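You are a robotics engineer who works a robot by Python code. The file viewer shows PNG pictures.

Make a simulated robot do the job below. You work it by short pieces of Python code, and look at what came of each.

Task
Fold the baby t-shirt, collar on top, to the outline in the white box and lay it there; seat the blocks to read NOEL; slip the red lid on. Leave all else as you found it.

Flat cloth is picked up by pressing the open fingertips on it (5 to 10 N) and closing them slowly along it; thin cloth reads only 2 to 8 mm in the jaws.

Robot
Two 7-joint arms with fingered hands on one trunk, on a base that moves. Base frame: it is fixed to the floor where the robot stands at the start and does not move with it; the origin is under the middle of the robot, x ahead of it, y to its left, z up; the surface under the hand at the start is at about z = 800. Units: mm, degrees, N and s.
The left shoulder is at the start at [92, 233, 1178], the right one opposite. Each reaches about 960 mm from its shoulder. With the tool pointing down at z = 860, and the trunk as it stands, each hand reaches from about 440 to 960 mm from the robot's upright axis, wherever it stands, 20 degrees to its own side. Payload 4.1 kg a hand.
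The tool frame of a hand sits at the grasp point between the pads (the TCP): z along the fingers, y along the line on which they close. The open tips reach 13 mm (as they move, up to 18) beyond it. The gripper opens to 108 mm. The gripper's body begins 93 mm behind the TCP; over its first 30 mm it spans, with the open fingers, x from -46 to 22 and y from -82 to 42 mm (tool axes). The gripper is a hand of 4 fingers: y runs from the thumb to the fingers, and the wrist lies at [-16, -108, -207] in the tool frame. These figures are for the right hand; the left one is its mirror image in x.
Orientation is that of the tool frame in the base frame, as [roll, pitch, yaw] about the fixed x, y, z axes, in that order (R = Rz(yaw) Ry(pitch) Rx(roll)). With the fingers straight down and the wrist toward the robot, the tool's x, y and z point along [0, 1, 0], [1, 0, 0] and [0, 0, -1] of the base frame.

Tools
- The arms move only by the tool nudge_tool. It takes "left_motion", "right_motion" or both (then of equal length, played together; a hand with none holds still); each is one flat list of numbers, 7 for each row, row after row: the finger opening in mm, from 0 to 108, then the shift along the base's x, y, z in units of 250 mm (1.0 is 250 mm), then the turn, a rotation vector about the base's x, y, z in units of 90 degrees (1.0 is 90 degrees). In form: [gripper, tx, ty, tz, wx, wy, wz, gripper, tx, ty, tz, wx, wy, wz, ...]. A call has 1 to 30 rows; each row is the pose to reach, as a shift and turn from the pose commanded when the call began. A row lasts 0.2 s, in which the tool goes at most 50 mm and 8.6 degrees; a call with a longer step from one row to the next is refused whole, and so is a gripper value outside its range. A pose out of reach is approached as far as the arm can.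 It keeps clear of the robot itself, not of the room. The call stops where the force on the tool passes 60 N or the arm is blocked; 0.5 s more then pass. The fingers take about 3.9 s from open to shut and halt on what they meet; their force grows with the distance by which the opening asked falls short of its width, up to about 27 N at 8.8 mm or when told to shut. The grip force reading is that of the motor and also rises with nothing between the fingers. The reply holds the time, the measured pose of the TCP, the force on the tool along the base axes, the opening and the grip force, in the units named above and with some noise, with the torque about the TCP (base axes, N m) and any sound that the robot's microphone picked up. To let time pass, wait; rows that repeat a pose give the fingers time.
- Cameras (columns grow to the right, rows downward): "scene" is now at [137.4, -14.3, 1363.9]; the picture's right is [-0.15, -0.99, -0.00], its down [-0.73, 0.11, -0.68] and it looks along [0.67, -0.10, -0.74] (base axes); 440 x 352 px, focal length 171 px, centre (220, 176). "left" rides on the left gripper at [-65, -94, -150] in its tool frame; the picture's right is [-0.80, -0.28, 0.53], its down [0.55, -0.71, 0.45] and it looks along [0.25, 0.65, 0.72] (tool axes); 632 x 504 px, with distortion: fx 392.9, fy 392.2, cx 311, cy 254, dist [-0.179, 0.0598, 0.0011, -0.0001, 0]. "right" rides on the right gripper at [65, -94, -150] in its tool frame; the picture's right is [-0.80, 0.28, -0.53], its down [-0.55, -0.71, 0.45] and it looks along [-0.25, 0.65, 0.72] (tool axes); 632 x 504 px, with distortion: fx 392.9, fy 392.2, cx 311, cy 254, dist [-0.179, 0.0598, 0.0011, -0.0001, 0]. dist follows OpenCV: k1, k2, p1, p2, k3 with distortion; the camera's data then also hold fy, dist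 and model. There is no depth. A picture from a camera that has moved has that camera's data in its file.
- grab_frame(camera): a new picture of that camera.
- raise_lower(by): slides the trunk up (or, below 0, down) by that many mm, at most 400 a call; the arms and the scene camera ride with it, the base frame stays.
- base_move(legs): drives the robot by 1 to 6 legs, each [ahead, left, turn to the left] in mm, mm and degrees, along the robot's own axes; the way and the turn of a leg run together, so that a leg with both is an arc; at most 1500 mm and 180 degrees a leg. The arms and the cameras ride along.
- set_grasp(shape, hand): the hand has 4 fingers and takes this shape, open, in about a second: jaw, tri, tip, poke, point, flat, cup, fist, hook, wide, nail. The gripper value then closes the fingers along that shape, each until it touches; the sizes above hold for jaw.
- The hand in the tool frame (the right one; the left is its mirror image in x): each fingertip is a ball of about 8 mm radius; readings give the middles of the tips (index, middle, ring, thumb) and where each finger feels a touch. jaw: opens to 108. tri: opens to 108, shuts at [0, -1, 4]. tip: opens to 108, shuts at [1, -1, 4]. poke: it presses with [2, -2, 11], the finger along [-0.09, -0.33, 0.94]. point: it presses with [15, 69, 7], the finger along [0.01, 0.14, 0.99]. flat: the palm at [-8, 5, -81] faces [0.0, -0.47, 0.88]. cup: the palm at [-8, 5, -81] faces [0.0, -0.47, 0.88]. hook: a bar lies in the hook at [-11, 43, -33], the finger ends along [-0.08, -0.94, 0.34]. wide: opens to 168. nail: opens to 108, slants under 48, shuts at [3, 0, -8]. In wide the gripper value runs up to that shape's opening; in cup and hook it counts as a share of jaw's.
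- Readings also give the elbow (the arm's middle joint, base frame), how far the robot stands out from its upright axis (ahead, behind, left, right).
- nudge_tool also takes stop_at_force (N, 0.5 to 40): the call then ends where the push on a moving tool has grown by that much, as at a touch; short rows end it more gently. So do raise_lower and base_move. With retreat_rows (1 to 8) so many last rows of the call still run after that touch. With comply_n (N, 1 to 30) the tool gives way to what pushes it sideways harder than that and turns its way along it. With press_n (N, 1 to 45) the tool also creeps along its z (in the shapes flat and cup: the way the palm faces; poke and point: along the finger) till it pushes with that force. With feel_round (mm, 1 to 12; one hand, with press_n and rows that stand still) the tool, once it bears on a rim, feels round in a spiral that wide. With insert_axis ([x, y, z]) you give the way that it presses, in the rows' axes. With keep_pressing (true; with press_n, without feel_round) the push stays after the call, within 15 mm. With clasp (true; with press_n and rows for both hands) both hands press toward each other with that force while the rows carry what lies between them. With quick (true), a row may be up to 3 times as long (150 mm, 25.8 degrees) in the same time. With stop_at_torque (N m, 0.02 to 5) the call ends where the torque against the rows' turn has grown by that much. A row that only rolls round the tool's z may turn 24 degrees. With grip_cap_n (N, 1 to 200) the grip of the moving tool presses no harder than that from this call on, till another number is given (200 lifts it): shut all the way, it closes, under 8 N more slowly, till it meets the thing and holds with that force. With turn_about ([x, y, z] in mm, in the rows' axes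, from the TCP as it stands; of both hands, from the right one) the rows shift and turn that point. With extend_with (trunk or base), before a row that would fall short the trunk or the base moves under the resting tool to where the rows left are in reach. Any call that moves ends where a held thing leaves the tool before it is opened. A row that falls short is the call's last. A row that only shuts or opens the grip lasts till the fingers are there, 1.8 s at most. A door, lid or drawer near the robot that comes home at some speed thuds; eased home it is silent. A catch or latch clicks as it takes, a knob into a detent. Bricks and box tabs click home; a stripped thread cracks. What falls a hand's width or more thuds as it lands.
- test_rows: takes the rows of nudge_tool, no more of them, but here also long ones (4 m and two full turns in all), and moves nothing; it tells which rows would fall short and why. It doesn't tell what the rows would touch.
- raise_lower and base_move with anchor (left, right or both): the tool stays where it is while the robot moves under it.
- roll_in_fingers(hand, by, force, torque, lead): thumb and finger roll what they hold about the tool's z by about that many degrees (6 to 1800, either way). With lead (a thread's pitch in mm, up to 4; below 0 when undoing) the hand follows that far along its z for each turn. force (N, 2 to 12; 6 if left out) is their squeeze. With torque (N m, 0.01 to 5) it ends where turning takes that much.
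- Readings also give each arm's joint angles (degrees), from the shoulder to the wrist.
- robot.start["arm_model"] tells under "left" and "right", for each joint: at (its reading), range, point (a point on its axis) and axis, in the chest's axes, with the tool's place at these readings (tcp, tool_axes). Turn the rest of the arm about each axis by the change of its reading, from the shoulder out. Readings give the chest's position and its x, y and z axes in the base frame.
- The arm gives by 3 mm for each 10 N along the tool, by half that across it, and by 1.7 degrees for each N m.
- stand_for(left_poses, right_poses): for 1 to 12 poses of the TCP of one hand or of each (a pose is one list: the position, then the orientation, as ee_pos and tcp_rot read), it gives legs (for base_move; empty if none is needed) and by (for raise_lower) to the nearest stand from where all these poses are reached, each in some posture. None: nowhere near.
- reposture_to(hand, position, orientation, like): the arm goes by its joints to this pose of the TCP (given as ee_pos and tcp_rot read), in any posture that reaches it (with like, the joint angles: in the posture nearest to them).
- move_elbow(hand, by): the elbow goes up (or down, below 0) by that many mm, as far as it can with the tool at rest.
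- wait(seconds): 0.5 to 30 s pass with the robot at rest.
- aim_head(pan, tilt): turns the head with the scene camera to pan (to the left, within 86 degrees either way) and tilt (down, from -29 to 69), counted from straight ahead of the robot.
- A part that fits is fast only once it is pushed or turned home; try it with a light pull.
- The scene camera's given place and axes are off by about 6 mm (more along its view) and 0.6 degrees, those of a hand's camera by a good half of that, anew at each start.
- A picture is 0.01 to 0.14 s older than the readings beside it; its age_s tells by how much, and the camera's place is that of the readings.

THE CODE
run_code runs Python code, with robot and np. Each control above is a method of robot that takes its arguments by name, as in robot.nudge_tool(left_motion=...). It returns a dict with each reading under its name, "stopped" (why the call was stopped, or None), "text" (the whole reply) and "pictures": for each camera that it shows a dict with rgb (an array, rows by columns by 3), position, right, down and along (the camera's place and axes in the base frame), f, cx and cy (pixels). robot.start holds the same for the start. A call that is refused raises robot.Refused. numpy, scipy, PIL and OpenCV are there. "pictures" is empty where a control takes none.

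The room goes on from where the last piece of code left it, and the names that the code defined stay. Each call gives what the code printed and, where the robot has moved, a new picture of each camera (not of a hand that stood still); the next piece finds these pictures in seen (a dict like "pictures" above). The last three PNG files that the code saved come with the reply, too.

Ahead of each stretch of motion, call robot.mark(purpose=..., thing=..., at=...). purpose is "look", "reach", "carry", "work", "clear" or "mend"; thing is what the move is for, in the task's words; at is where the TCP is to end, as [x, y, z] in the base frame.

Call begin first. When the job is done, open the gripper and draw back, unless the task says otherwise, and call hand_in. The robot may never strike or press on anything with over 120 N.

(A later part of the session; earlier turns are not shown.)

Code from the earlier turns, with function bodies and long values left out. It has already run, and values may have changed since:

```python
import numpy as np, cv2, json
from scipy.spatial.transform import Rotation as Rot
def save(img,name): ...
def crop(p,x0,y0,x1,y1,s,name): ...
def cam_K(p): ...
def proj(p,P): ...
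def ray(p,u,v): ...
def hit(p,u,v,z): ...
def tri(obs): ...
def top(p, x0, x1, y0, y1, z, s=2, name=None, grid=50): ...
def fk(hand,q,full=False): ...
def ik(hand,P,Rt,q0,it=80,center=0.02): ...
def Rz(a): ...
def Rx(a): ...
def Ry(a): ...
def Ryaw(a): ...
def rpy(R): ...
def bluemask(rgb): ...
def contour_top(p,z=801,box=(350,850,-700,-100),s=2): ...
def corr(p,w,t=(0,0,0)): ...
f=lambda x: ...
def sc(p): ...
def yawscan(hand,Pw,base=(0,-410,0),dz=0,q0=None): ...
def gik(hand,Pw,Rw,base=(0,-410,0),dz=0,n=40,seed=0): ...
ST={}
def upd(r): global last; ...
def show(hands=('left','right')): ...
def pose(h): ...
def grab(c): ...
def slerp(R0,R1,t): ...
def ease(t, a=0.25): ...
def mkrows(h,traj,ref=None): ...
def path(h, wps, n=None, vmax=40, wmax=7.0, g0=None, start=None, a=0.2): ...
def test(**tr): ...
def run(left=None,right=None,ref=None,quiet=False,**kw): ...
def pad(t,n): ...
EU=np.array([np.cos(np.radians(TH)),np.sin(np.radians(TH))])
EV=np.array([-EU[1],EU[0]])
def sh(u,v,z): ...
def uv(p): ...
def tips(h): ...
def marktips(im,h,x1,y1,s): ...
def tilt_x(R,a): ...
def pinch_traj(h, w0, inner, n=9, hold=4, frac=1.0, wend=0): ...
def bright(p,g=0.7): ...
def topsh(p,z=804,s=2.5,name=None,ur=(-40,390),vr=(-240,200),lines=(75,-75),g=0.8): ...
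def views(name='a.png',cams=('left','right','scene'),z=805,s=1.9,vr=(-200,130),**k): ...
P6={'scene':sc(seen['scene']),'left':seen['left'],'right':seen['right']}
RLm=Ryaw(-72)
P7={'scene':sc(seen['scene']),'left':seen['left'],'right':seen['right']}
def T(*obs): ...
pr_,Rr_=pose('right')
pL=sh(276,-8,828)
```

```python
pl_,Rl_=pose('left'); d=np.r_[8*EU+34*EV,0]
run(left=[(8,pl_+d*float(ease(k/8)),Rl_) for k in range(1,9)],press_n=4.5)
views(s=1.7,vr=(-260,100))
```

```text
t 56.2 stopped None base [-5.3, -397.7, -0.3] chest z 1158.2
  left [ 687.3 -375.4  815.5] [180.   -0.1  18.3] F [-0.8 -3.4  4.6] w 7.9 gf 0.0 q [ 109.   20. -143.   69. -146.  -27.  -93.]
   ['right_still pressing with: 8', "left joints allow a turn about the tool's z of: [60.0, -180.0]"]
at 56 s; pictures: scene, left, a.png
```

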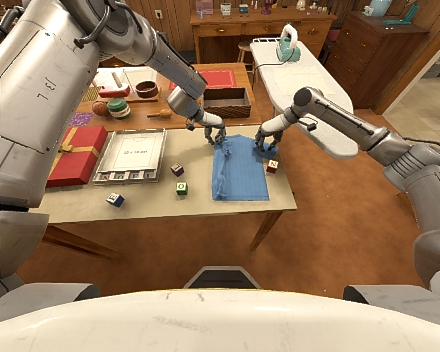

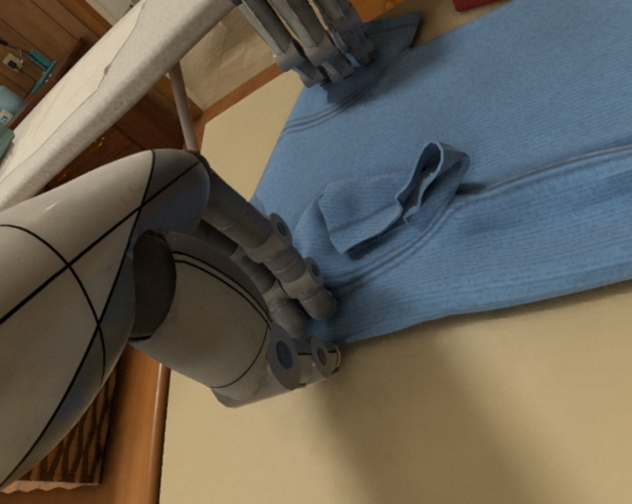

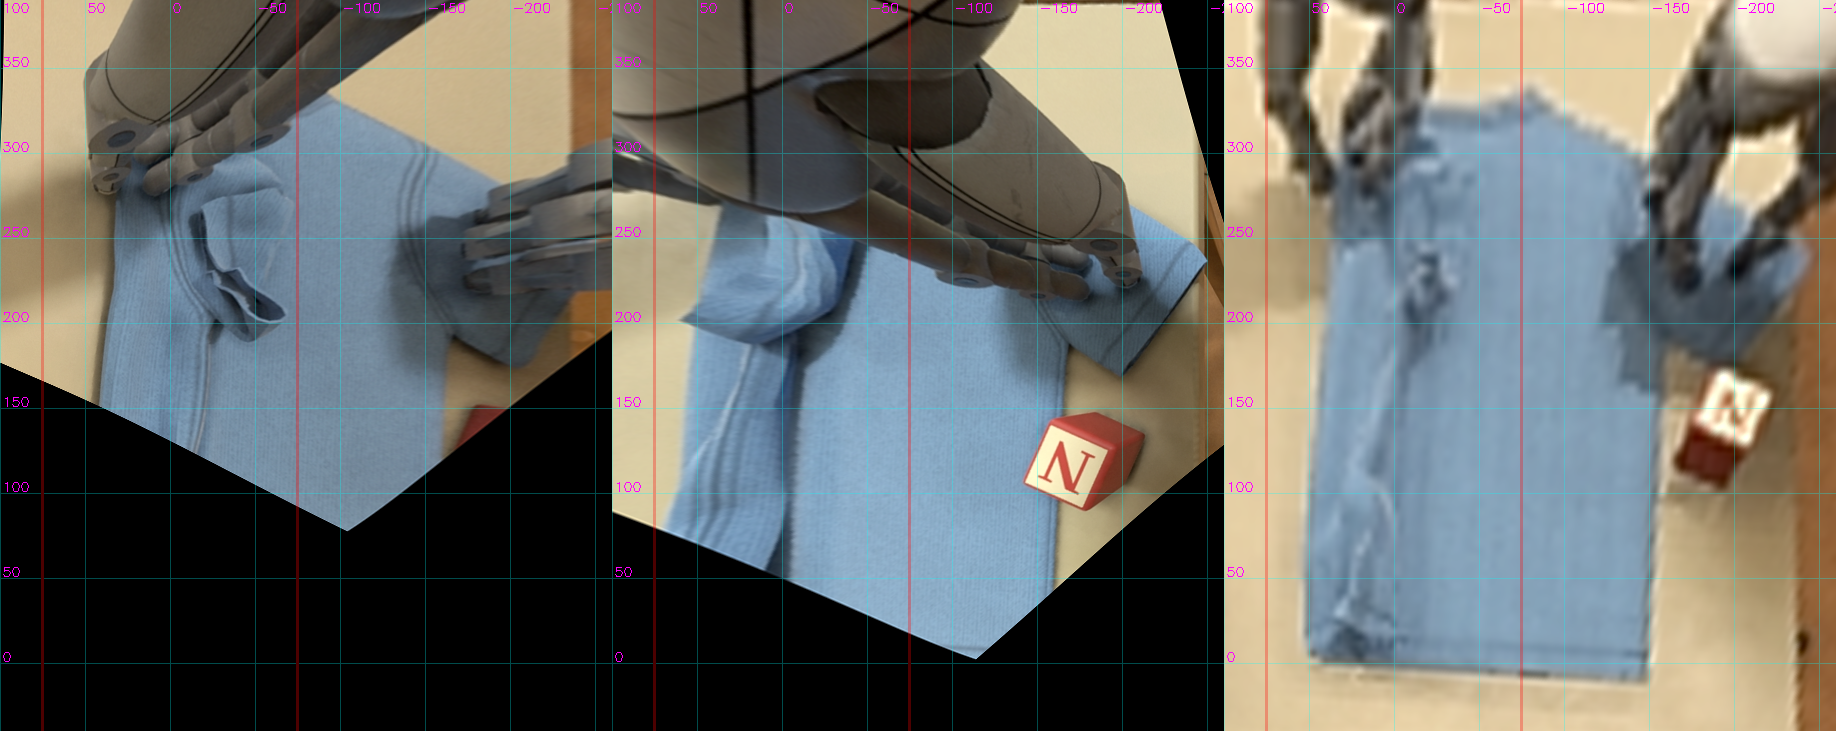

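```python
robot.mark(purpose="reach",thing="baby t-shirt, left crease at the shoulder",at=list(sh(285,21,815)))
print([np.r_[uv(t),t[2]] for t in tips('left')])
RLp=tilt_x(Ryaw(-80),0.5); pL=sh(284,20.5,821)
tl=[(8,pl_+d+[0,0,6],Rl_),(14,pl_+d+[0,-2,11],slerp(Rl_,RLp,0.4)),(20,pL+[0,0,5],slerp(Rl_,RLp,0.8)),(20,pL+[0,0,2],RLp),(20,pL,RLp)]
run(left=tl)
run(left=[(20,pL,RLp)]*5,ref={'left':(pL,RLp)},press_n=6)
print([np.r_[uv(t),t[2]] for t in tips('left')])
run(left=pinch_traj('left',20,-1,n=6,hold=4),press_n=6,grip_cap_n=8)
print(ST['left_fingertips'])
crop(bright(grab('left')),220,220,460,420,5,'a.png')
```

```text
[array([278.1,  11.1, 810.1]), array([295.4,  16.7, 811.1]), array([312.6,  21.2, 815.8]), array([280.1,  38. , 812.8])]
t 57.6 stopped None base [-5.3, -397.6, -0.3] chest z 1158.2
  left [ 688.2 -379.   819.2] [-179.4   -0.1    9.7] F [-1.   2.2 -0.8] w 19.8 gf 0.0 q [ 108.   18. -143.   65. -151.  -34.  -95.]
   ['right_still pressing with: 8', "left joints allow a turn about the tool's z of: [50.0, -50.0]"]
t 59.2 stopped None base [-5.3, -397.6, -0.3] chest z 1158.3
  left [ 688.2 -379.6  815.3] [-179.7   -0.1    9.7] F [-1.5  0.3  6. ] w 18.4 gf 0.0 q [ 108.   18. -143.   65. -151.  -34.  -95.]
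   ['left_mean force: [-0.61, 0.45, 4.75]', 'right_mean force: [0.58, -4.31, 7.2]', 'right_still pressing with: 8', "left joints allow a turn about the tool's z of: [50.0, -190.0]"]
[array([277.7,   3.1, 810. ]), array([295.8,   5.5, 811.3]), array([312.9,   5.7, 814.9]), array([283.3,  38.2, 812.5])]
t 61.7 stopped None base [-5.3, -397.6, -0.3] chest z 1158.2
  left [ 687.5 -373.1  813.3] [-179.7   -0.2    9.7] F [-0.6 -3.8  5. ] w 13.0 gf 7.6 q [ 107.   19. -143.   65. -151.  -34.  -96.]
   ['left_mean force: [-0.26, -3.56, 5.03]', 'right_mean force: [0.55, -4.58, 7.81]', 'right_still pressing with: 8', "left joints allow a turn about the tool's z of: [50.0, -190.0]"]
[[-8.9, 8.4, 2.6], [10.4, 12.1, 2.4], [27.7, 7.8, -0.2], [-2.8, -5.8, -0.5]]
at 62 s; pictures: scene, left, a.png
```

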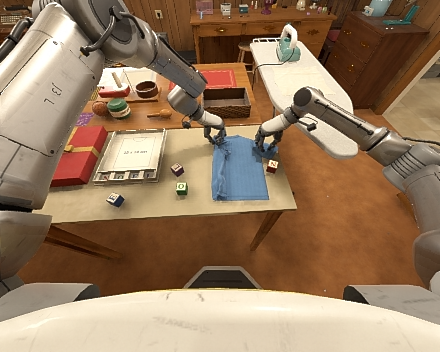

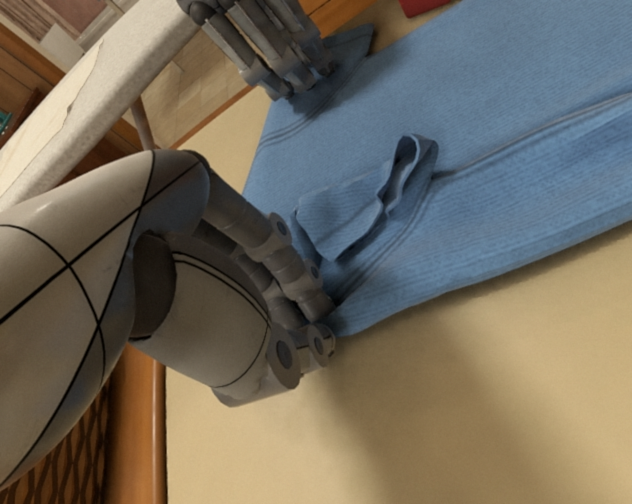

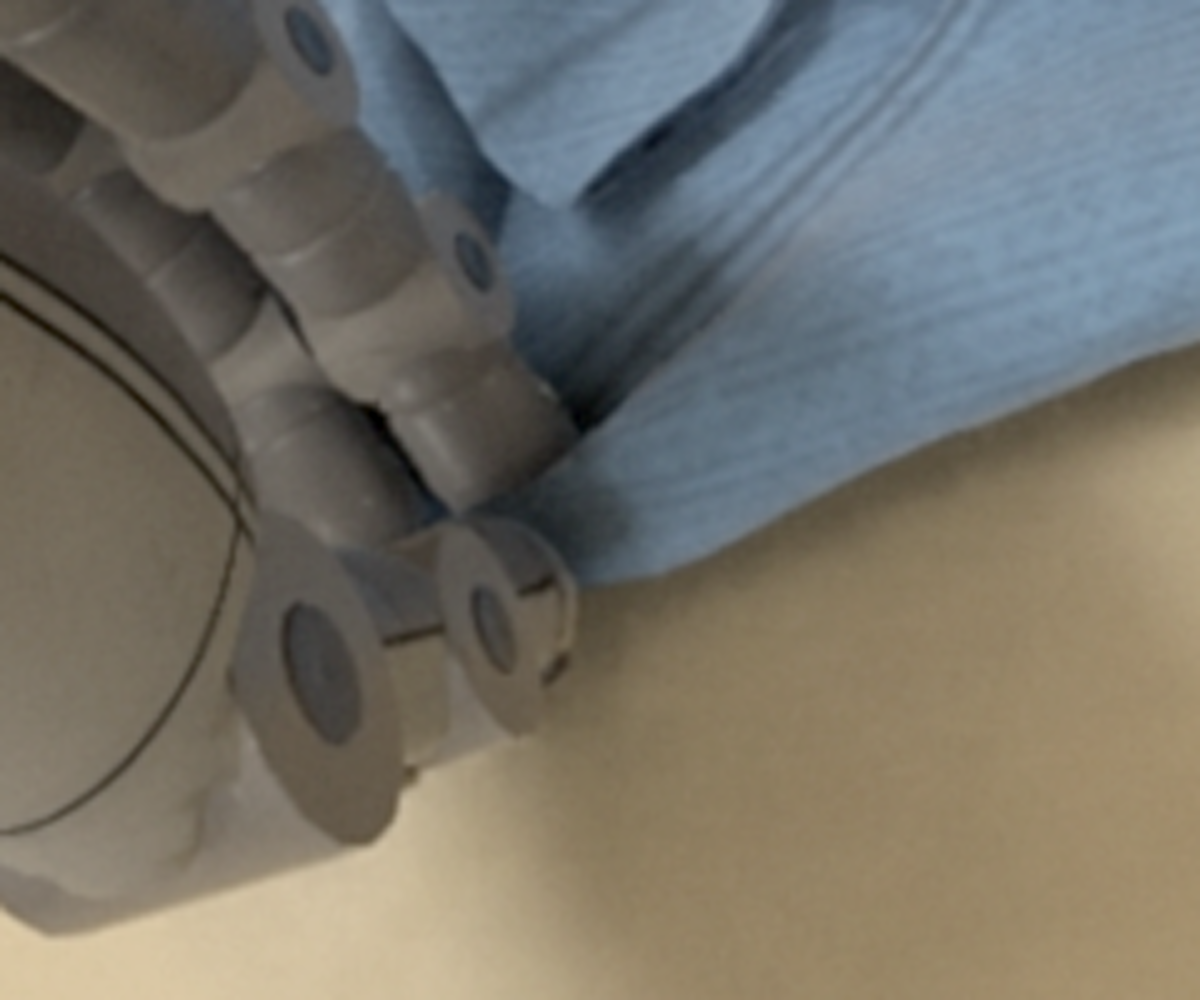

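```python
robot.mark(purpose="work",thing="baby t-shirt, raise the left crease",at=list(sh(284,22,830)))
pl_,Rl_=pose('left')
run(left=path('left',[(0,pl_+[0,-4,17],Rl_)],n=5,g0=0)+[(0,pl_+[0,-4,17],Rl_)])
print(ST['left_fingertips'])
crop(bright(grab('left')),220,220,460,420,5,'a.png')
```

```text
t 63.4 stopped None base [-5.3, -397.6, -0.3] chest z 1158.2
  left [ 687.3 -374.9  826.7] [-179.4   -0.1    9.7] F [ 0.5  0.9 -1.1] w 7.2 gf 8.0 q [ 109.   19. -143.   66. -151.  -34.  -95.]
   ['right_still pressing with: 8', "left joints allow a turn about the tool's z of: [50.0, -50.0]"]
[[-9.6, 7.6, 4.4], [10.4, 9.5, 3.1], [26.9, 7.4, -0.3], [-1.8, -5.8, 1.1]]
at 64 s; pictures: scene, left, a.png
```

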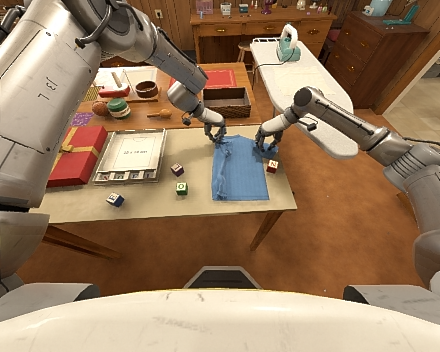

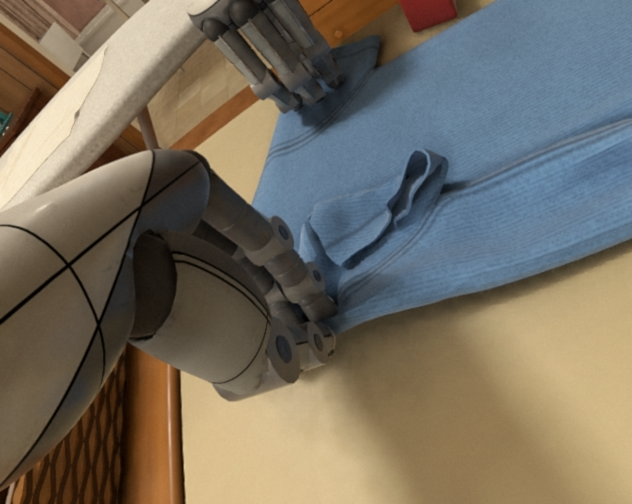

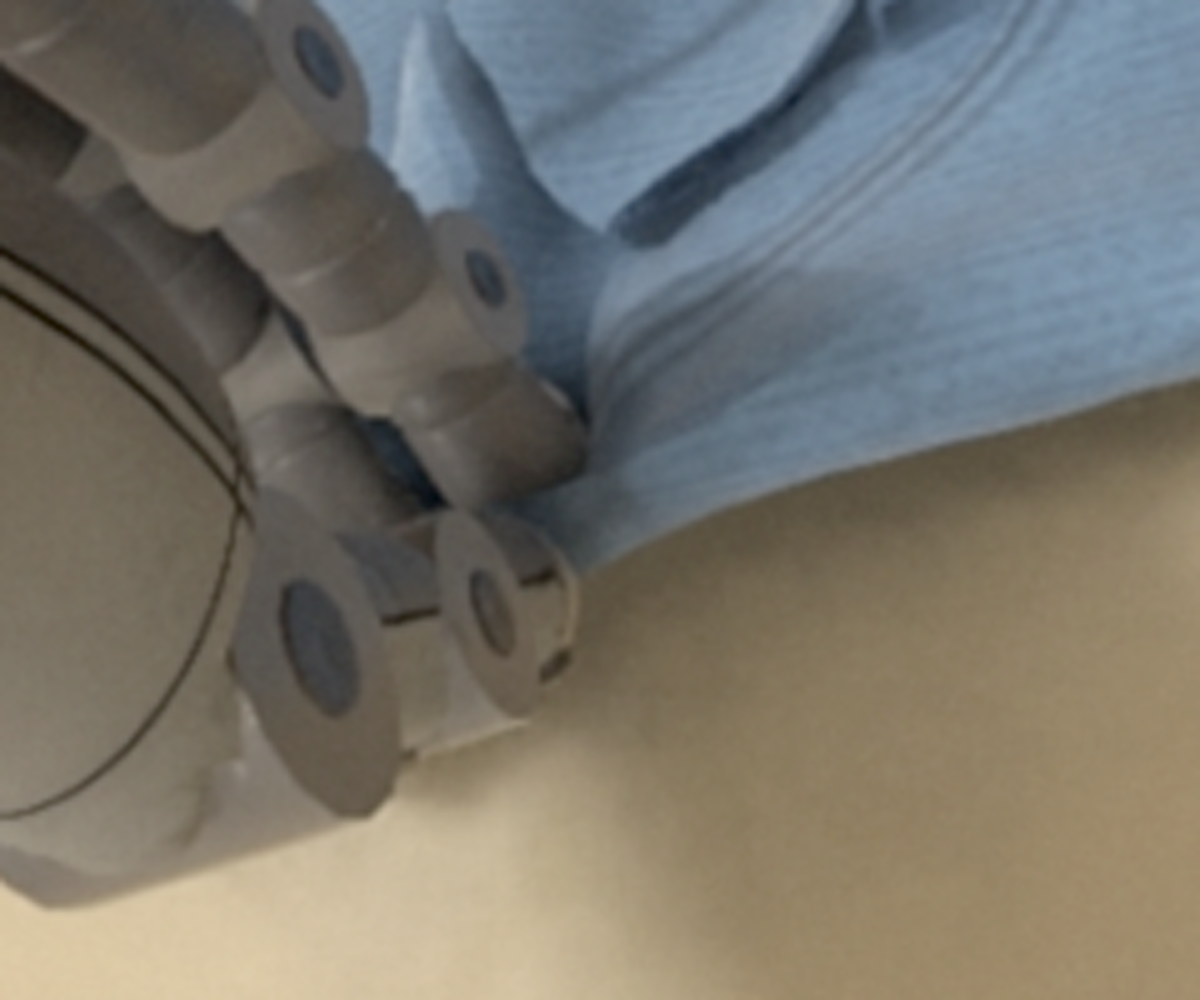

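```python
pr_,Rr_=pose('right'); pl_,Rl_=pose('left'); RH=Ryaw(89)
tr=path('right',[(20,pr_+[-8,8,40],Rr_),(22,sh(110,-70,880),RH),(22,sh(26,36,850),RH)],n=14)
Lt=[(0,pl_,Rl_)]*14+[(0,pl_,Rl_),(0,sh(284,45,950),Rl_),(0,sh(284,-20,890),Rl_),(0,sh(284,-100,822),Rl_),(0,sh(284,-120,860),Rl_)]
Rt=tr+[(0,sh(26,36,814),RH),(0,sh(26,45,940),RH),(0,sh(26,-20,880),RH),(0,sh(26,-85,822),RH),(0,sh(26,-110,860),RH)]
r=test(left=Lt,right=Rt)
if r['text'].startswith('every row'):
    robot.mark(purpose="reach",thing="baby t-shirt, left crease at the hem",at=list(sh(26,36,814)))
    run(right=tr)
    save(np.hstack([topsh(grab('right'),804,4,ur=(-30,150),vr=(-60,110)),topsh(grab('scene'),804,4,ur=(-30,150),vr=(-60,110))]),'a.png')
    print([np.r_[uv(t),t[2]] for t in tips('right')])
```

```text
every row is in reach
left fingertips at the last pose, as now bent (base frame): [[688.0, -530.0, 856.0], [707.0, -528.0, 857.0], [723.0, -522.0, 860.0], [693.0, -516.0, 859.0]]
right fingertips at the last pose, as now bent (base frame): [[428.0, -511.0, 852.0], [447.0, -513.0, 852.0], [464.0, -512.0, 856.0], [437.0, -540.0, 853.0]]
t 66.9 stopped None base [-5.3, -397.7, -0.3] chest z 1158.2
  right [ 428.5 -379.1  846.4] [-179.9   -0.4  179. ] F [ 1.6 -4.9  0.4] w 20.2 gf 0.0 q [ 47.  37. -59. 133.  62. -71.   4.]
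   ["right joints allow a turn about the tool's z of: [80.0, -210.0]"]
[array([ 18. ,  54.9, 841.4]), array([ 36.6,  54.1, 843.1]), array([ 53.4,  52.8, 845.6]), array([ 24.8,  15.9, 842.7])]
at 67 s; pictures: scene, right, left, a.png
```

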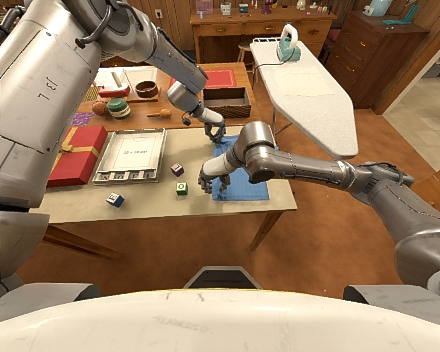

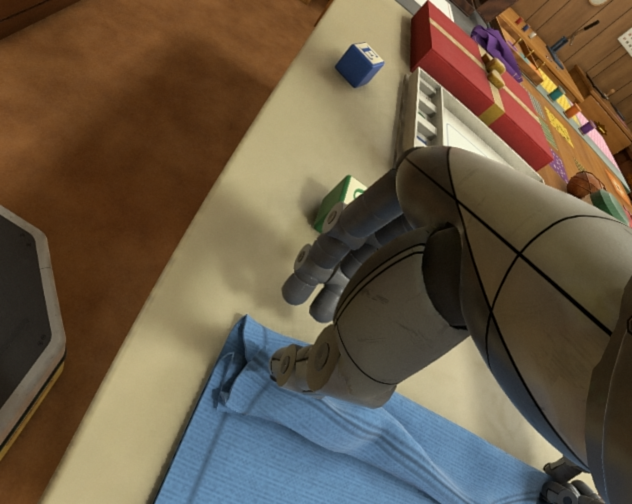

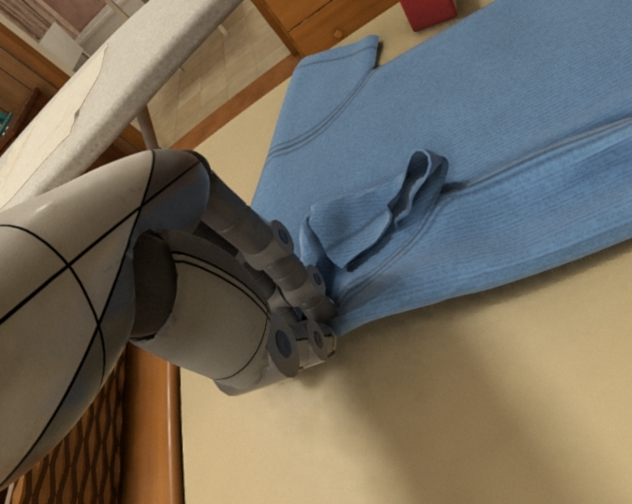

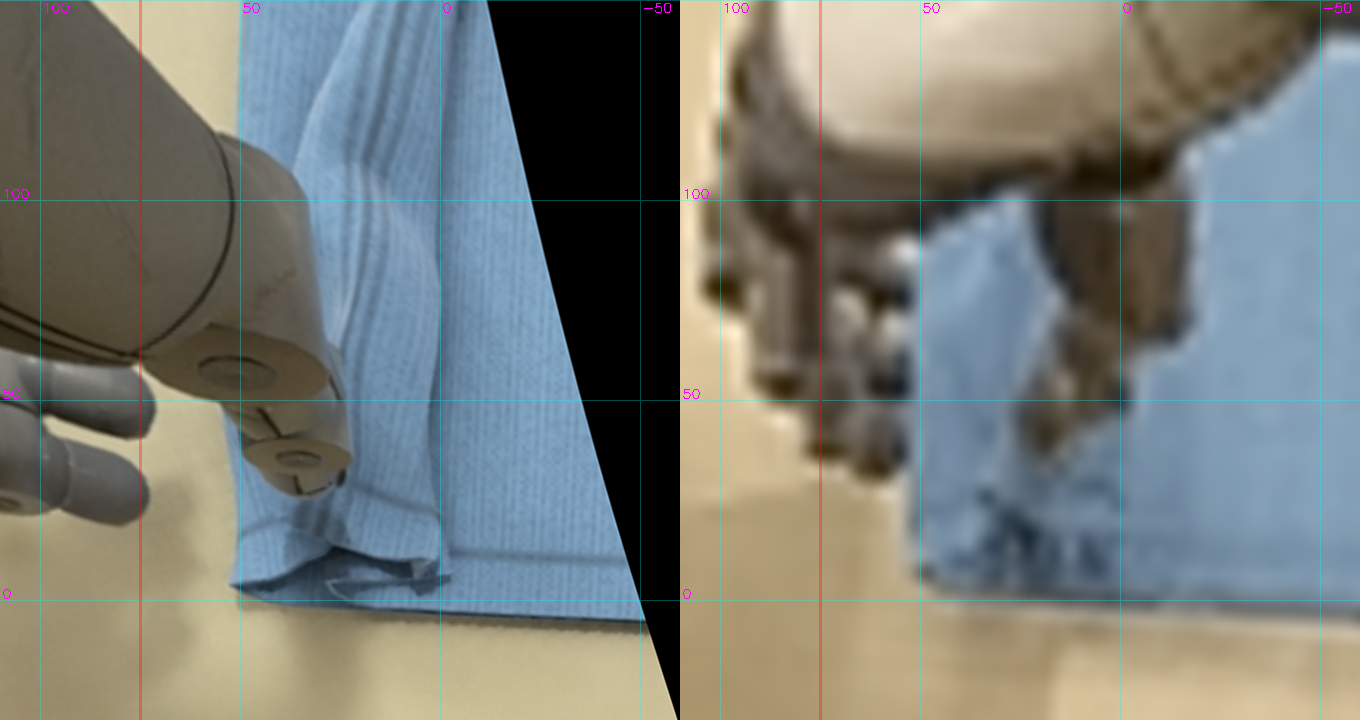

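```python
RH2=tilt_x(RH,0.5); pR=sh(25,35,822)
run(right=path('right',[(22,pR,RH2)],n=4))
run(right=[(22,pR,RH2)]*6,ref={'right':(pR,RH2)},press_n=7)
print([np.r_[uv(t),t[2]] for t in tips('right')])
robot.mark(purpose="work",thing="baby t-shirt, pinch the left crease at the hem",at=list(sh(25,40,814)))
run(right=pinch_traj('right',22,1,n=7,hold=3,frac=0.6),press_n=7,grip_cap_n=9)
print(ST['right_fingertips'])
crop(bright(grab('right')),170,220,410,440,5,'a.png')
```

```text
t 68.3 stopped None base [-5.3, -397.6, -0.3] chest z 1158.2
  right [ 428.8 -379.9  822.2] [-179.5    0.   179.1] F [ 0.5 -4.5  1.5] w 20.2 gf 0.1 q [ 45.  37. -61. 132.  59. -69.   2.]
   ["right joints allow a turn about the tool's z of: [80.0, -210.0]"]
t 70.0 stopped None base [-5.3, -397.7, -0.3] chest z 1158.2
  right [ 428.8 -379.8  815.7] [-179.4    0.1  179.1] F [ 0.6 -5.3  3.7] w 22.7 gf 0.1 q [ 44.  37. -61. 131.  58. -69.   2.]
   ['left_mean force: [-2.88, 0.21, -0.19]', 'right_mean force: [0.69, -4.48, 2.09]', "right joints allow a turn about the tool's z of: [80.0, -210.0]"]
[array([ 18.3,  54.2, 810.5]), array([ 36.8,  53.4, 812.3]), array([ 53.6,  52.1, 814.9]), array([ 25.3,  15. , 812.4])]
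t 72.9 stopped None base [-5.3, -397.6, -0.3] chest z 1158.2
  right [ 429.4 -374.6  814. ] [-179.4    0.1  179.1] F [ 0.  -6.1  7.8] w 6.8 gf 8.8 q [ 45.  36. -62. 130.  58. -69.   2.]
   ['left_mean force: [-1.06, -0.32, -0.71]', 'right_mean force: [0.19, -5.98, 7.6]', "right joints allow a turn about the tool's z of: [90.0, -210.0]"]
[[8.9, 6.7, 3.5], [-10.5, 10.2, 3.3], [-27.6, 5.0, 0.9], [0.7, -6.6, 0.8]]
at 73 s; pictures: scene, right, a.png
```

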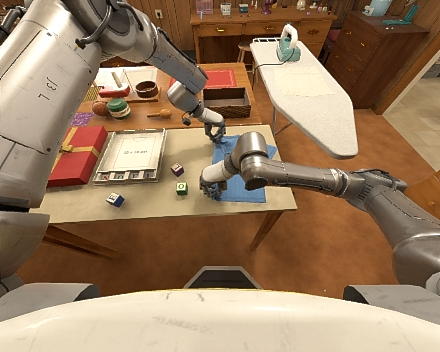

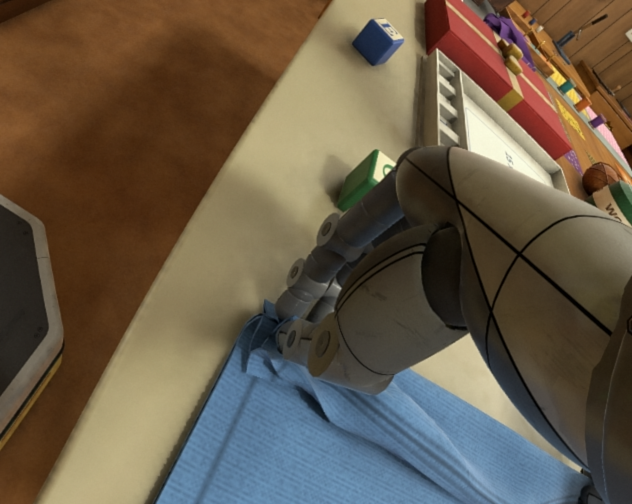

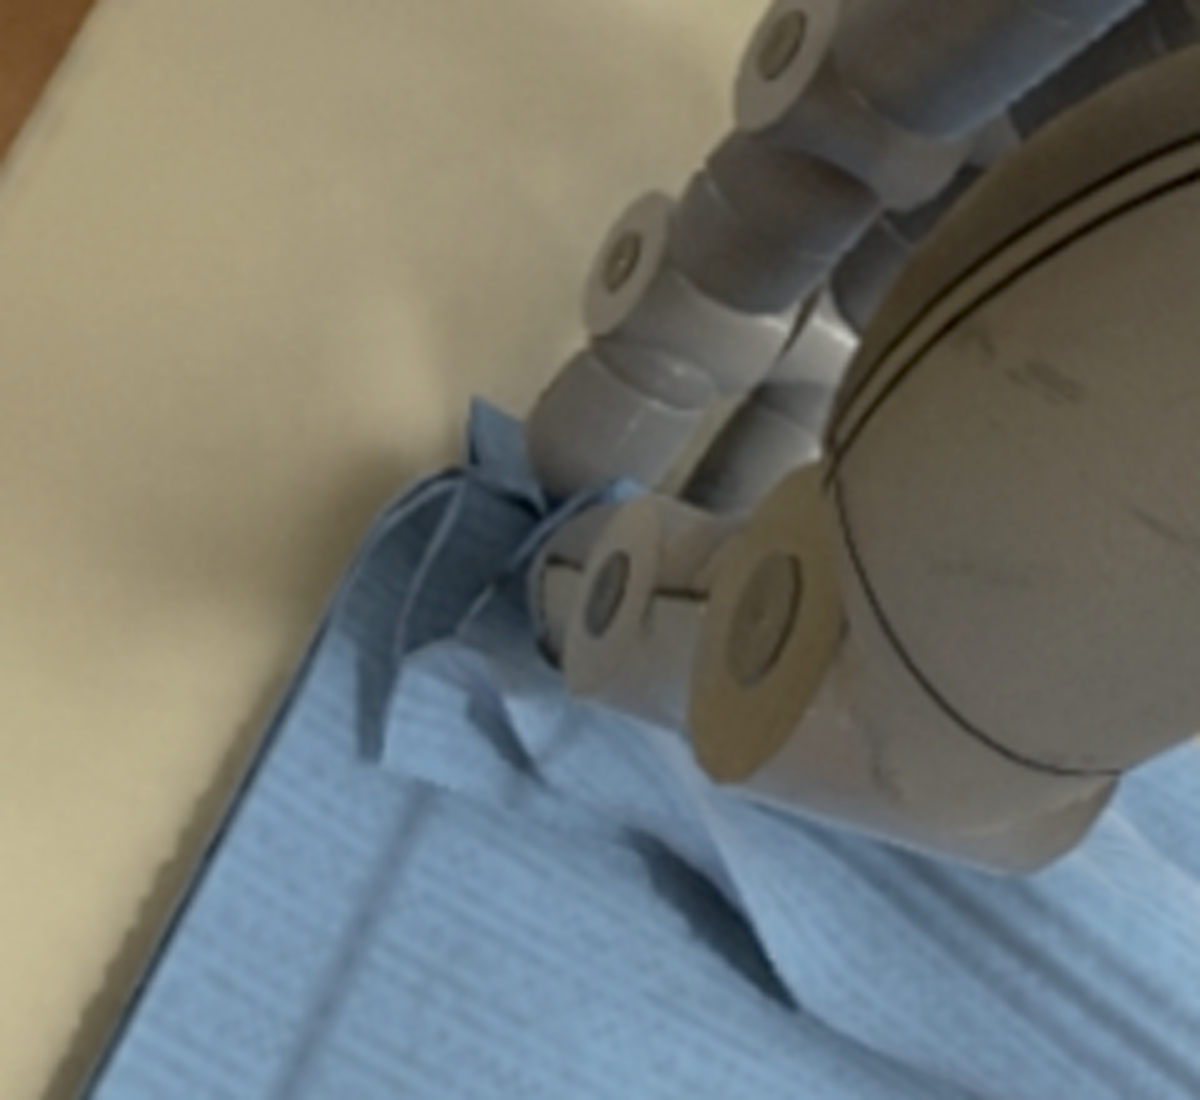

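```python
robot.mark(purpose="work",thing="baby t-shirt, roll the body over onto the right flap",at=list(sh(284,50,938)))
pl_,Rl_=pose('left'); pr_,Rr_=pose('right')
Rl2=Ryaw(-80); Rr2=Ryaw(92)
tl=path('left',[(0,sh(284,42,870),Rl2),(0,sh(284,55,936),Rl2)],n=16,g0=0)
tr=path('right',[(0,sh(24,47,862),Rr2),(0,sh(23,55,930),Rr2)],n=16,g0=0)
run(left=tl,right=tr,ref={'right':(pr_-[0,0,2.3],Rr_)})
views(s=1.7,vr=(-200,130),z=803)
```

```text
t 76.6 stopped None base [-5.3, -397.6, -0.3] chest z 1158.2
  left [ 686.6 -345.3  935.9] [-179.9    0.    10.2] F [-0.1 -0.6 -0.9] w 0.4 gf 8.4 q [ 121.   26. -146.   73. -151.  -40.  -91.]
  right [ 425.8 -359.7  930. ] [ 179.9    0.  -178. ] F [ 0.5 -4.5  1.7] w 4.7 gf 9.6 q [ 57.  36. -54. 135.  72. -74.   9.]
   ["left joints allow a turn about the tool's z of: [60.0, -40.0]", "right joints allow a turn about the tool's z of: [130.0, -200.0]"]
at 77 s; pictures: scene, right, left, a.png
```

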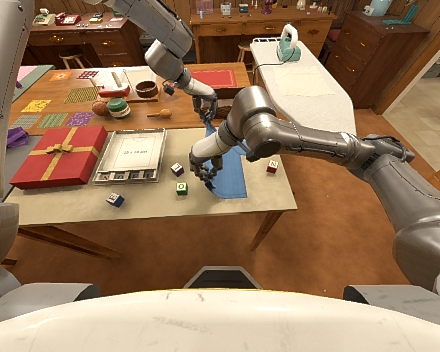

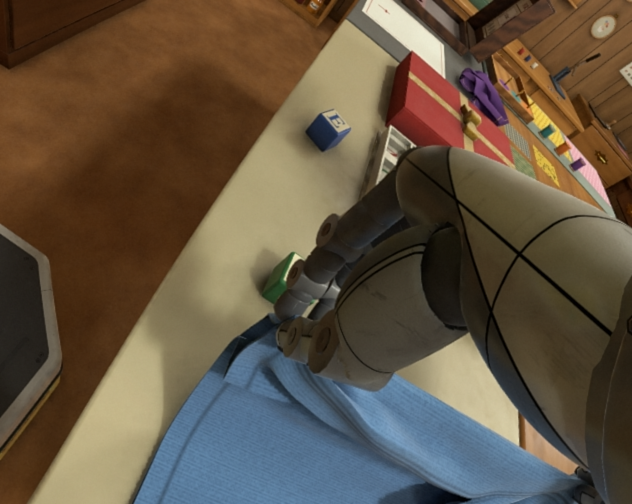

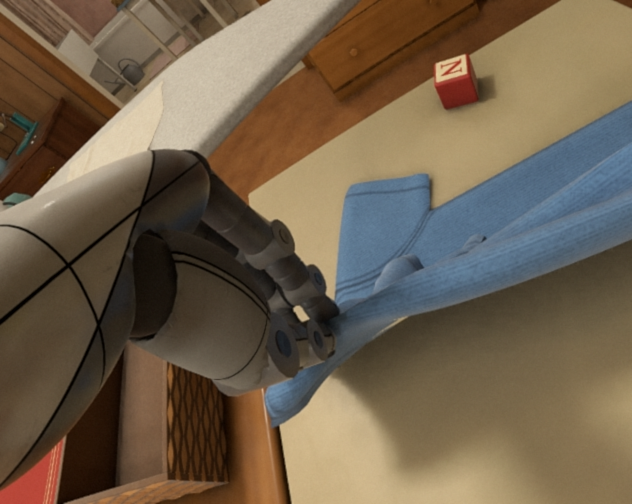

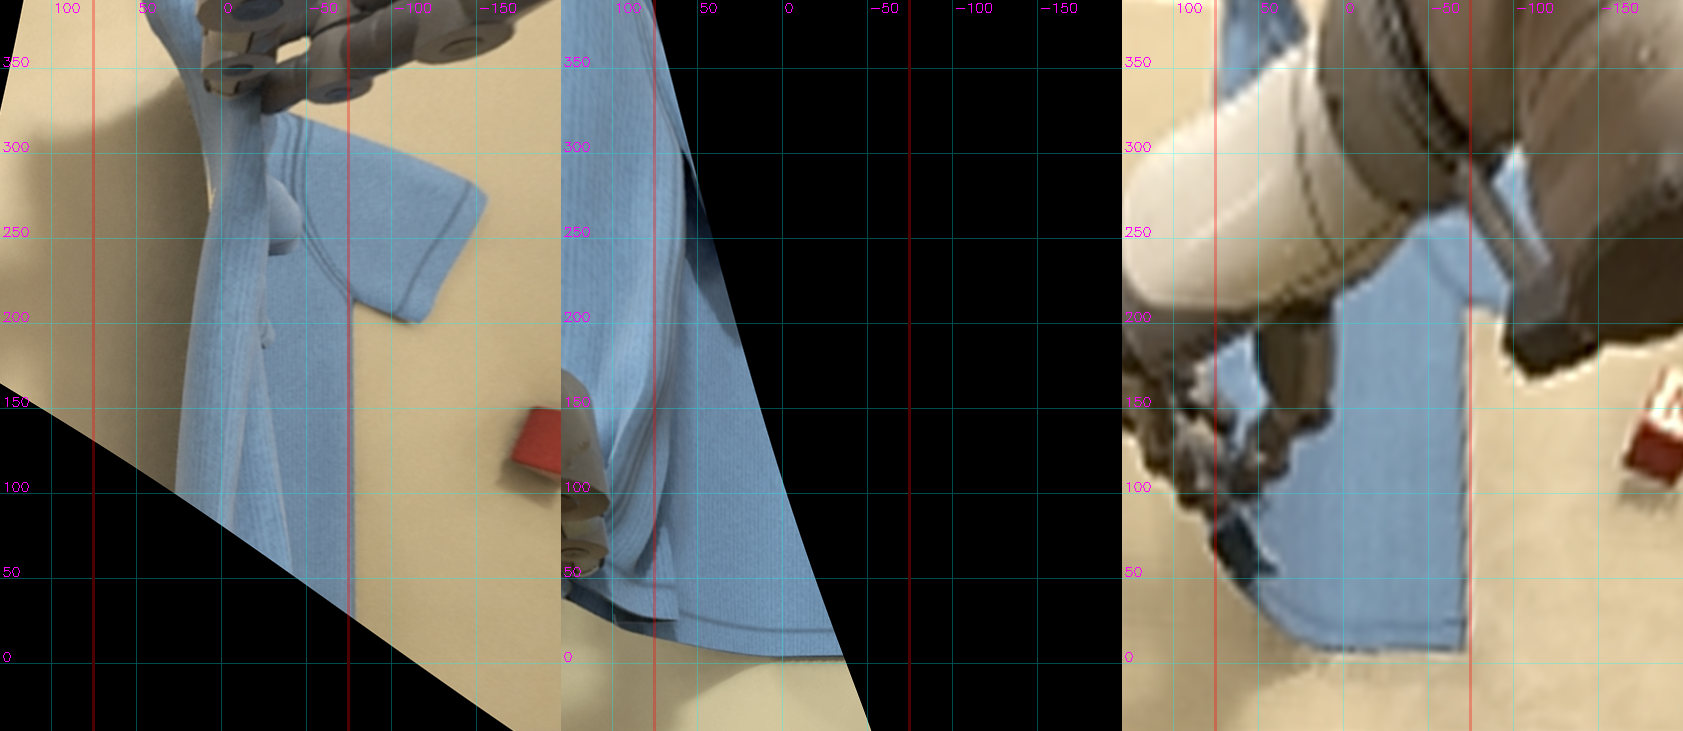

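```python
tl=path('left',[(0,sh(284,80,953),Rl2)],n=5,g0=0)
tr=path('right',[(0,sh(23,80,942),Rr2)],n=5,g0=0)
run(left=tl,right=tr)
print(ST['left_fingertips'],ST['right_fingertips'])
views(s=1.7,vr=(-200,130),z=803)
```

```text
t 79.3 stopped None base [-5.3, -397.6, -0.3] chest z 1158.2
  left [ 683.8 -321.5  953. ] [-179.9    0.     9.7] F [-1.1  0.9  0.6] w 0.4 gf 8.4 q [ 122.   29. -147.   75. -152.  -42.  -92.]
  right [ 423.9 -335.4  942.4] [ 179.9    0.  -178. ] F [ 2.8 -3.2  1. ] w 4.7 gf 9.1 q [ 60.  33. -54. 134.  72. -75.  11.]
   ["left joints allow a turn about the tool's z of: [60.0, -40.0]", "right joints allow a turn about the tool's z of: [130.0, -200.0]"]
[[-9.8, 7.2, 3.9], [9.7, 5.8, 3.5], [26.7, 2.7, 0.1], [-1.7, -5.8, 2.5]] [[8.9, 6.7, 3.5], [-9.4, 8.1, 3.1], [-26.3, 3.0, -0.4], [1.8, -5.6, 1.8]]
at 79 s; pictures: scene, right, left, a.png
```

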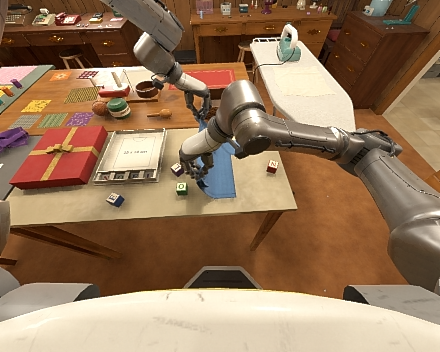

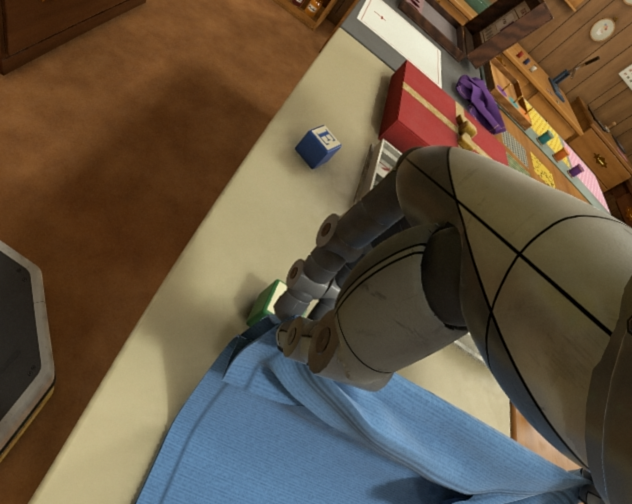

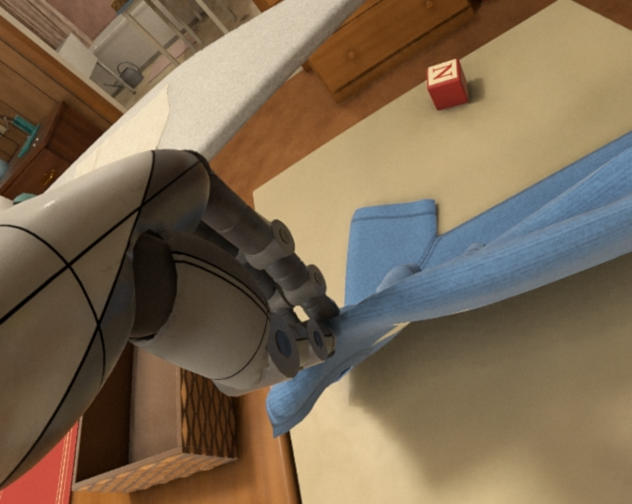

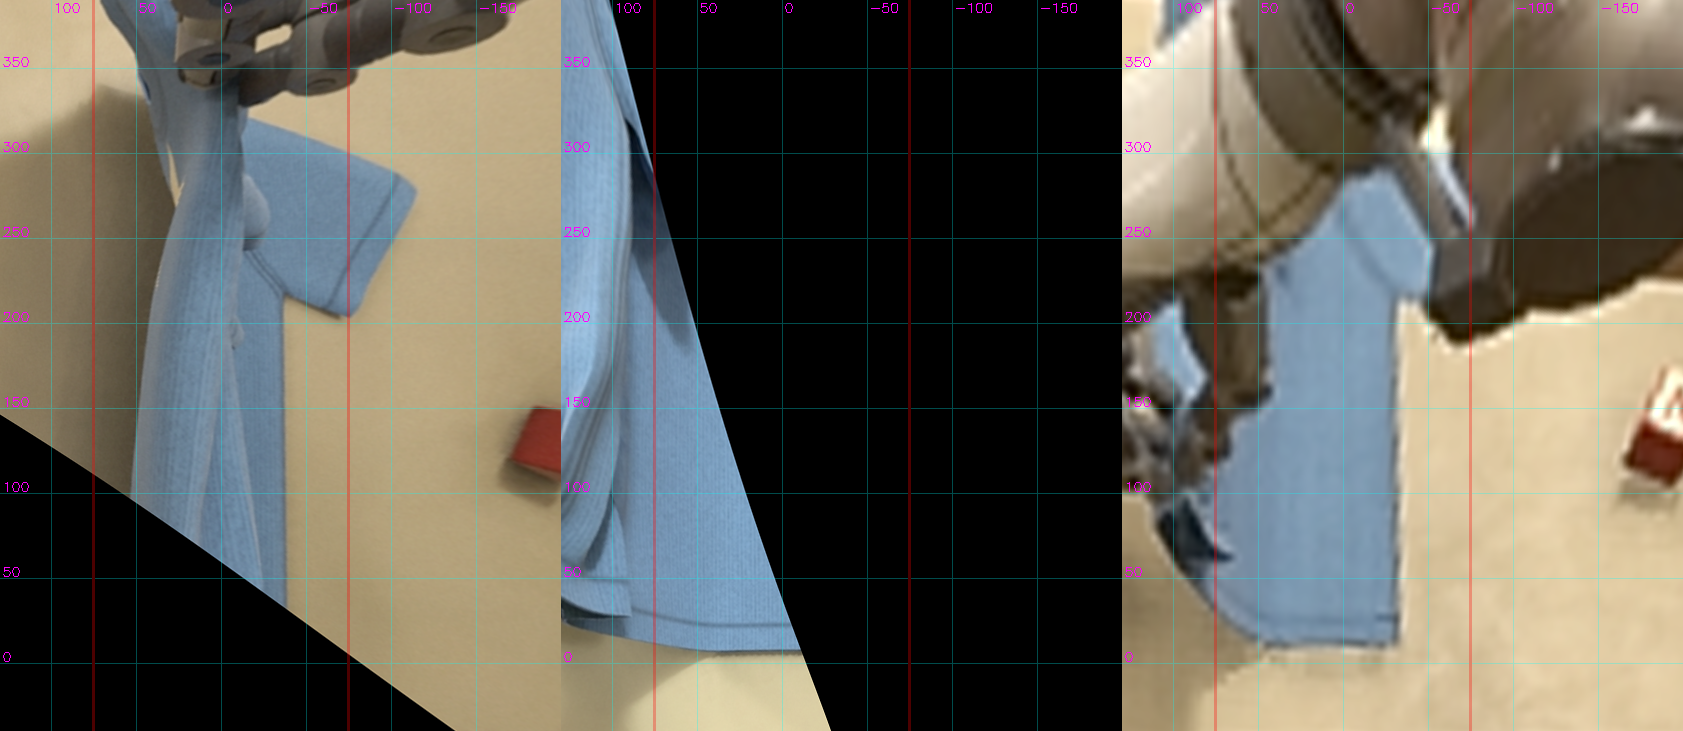

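```python
AX=np.r_[EU,0]
def lean(R,a): return Rot.from_rotvec(AX*np.radians(a)).as_matrix()@R   # a>0: top of the hand leans to the right
def gfold(v0,z0,vc,vend,zend,u0,u1,R,tilt,n1=5,n2=15,e=1.2):
    t=[]
    for k in range(1,n1+1):
        s=(k/n1)**1.3; t.append((0,sh(u0+(u1-u0)*s*0.6,v0+(vc-v0)*s,z0),R))
    for k in range(1,n2+1):
        s=1-(1-k/n2)**1.35; a=s*np.pi/2
        x=np.sin(a)**2; y=np.cos(a)**2; nrm=(x**e+y**e)**(1/e); x/=nrm; y/=nrm
        x=0.5*x+0.5*s/((s**e+(1-s)**e)**(1/e)); y=(max(0,1-x**e))**(1/e)
        t.append((0,sh(u0+(u1-u0)*(0.6+0.4*s),vc+(vend-vc)*x,zend+(z0-zend)*y),lean(R,tilt*s)))
    return t
for tilt in (25,15,0):
    tl=gfold(80,953,27,-107,825,284,296,Rl2,tilt); tr=gfold(80,942,24,-101,825,23,35,Rr2,25)
    r=test(left=tl,right=tr)
    if r['text'].startswith('every'): break
print(tilt,[np.r_[uv(t[1]),t[1][2]].round().tolist() for t in tl])
```

```text
left hand would fall short: row 12, 13, 14, 15, 16, 17, 18, 19, 20 (row 12: joint 3, 5 at its end (1 is at the shoulder); short by 6.0 mm and 1.0 degrees; another posture of the arm reaches the last pose; with extend_with the robot looks for a place from which the rows are in reach)
left fingertips at the last pose, as now bent (base frame): [[700.0, -513.0, 818.0], [718.0, -509.0, 820.0], [734.0, -504.0, 826.0], [704.0, -501.0, 826.0]]
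right fingertips at the last pose, as now bent (base frame): [[436.0, -507.0, 824.0], [454.0, -506.0, 825.0], [472.0, -510.0, 826.0], [444.0, -520.0, 820.0]]
left hand would fall short: row 16, 17, 18, 19, 20 (row 16: joint 3, 5 at its end (1 is at the shoulder); short by 7.0 mm and 1.0 degrees; another posture of the arm reaches the last pose; with extend_with the robot looks for a place from which the rows are in reach)
left fingertips at the last pose, as now bent (base frame): [[700.0, -514.0, 819.0], [718.0, -510.0, 821.0], [734.0, -504.0, 826.0], [704.0, -501.0, 825.0]]
right fingertips at the last pose, as now bent (base frame): [[436.0, -507.0, 824.0], [454.0, -506.0, 825.0], [472.0, -510.0, 826.0], [444.0, -520.0, 820.0]]
every row is in reach
left fingertips at the last pose, as now bent (base frame): [[700.0, -515.0, 821.0], [718.0, -511.0, 822.0], [734.0, -504.0, 825.0], [704.0, -501.0, 823.0]]
right fingertips at the last pose, as now bent (base frame): [[436.0, -507.0, 824.0], [454.0, -506.0, 825.0], [472.0, -510.0, 826.0], [444.0, -520.0, 820.0]]
0 [[285.0, 73.0, 953.0], [286.0, 64.0, 953.0], [288.0, 53.0, 953.0], [289.0, 40.0, 953.0], [291.0, 27.0, 953.0], [292.0, 19.0, 950.0], [292.0, 9.0, 943.0], [292.0, -3.0, 935.0], [293.0, -18.0, 924.0], [293.0, -33.0, 911.0], [294.0, -48.0, 897.0], [294.0, -62.0, 883.0], [294.0, -74.0, 871.0], [295.0, -84.0, 859.0], [295.0, -92.0, 849.0], [295.0, -97.0, 841.0], [295.0, -102.0, 835.0], [296.0, -105.0, 830.0], [296.0, -106.0, 827.0], [296.0, -107.0, 825.0]]
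at 79 s; pictures: scene
```

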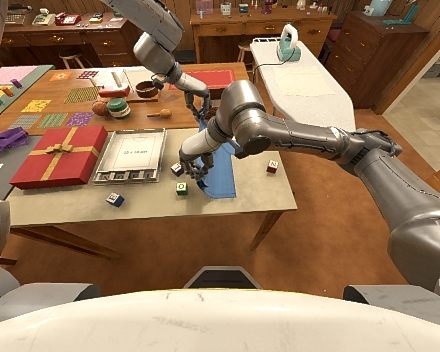

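```python
robot.mark(purpose="work",thing="baby t-shirt, roll the body over onto the right flap",at=list(sh(296,-107,825)))
run(left=tl[:14],right=tr[:14])
views(s=1.7,vr=(-200,130),z=805,lines=(27,-123))
```

```text
t 83.3 stopped None base [-5.3, -397.7, -0.3] chest z 1158.7
  left [ 704.5 -483.9  859.9] [179.8  -0.1  10.2] F [-1.5  0.3 -1.3] w 0.4 gf 8.2 q [ 112.    8. -142.   55. -152.  -37.  -81.]
  right [ 442.7 -494.   855.1] [ 162.4   -0.2 -177.8] F [ 1.8 -4.   1.7] w 4.7 gf 9.6 q [ 30.  56. -39. 133.  90. -54. -30.]
   ["left joints allow a turn about the tool's z of: [30.0, -30.0]", "right joints allow a turn about the tool's z of: [50.0, -190.0]"]
at 83 s; pictures: scene, right, left, a.png
```

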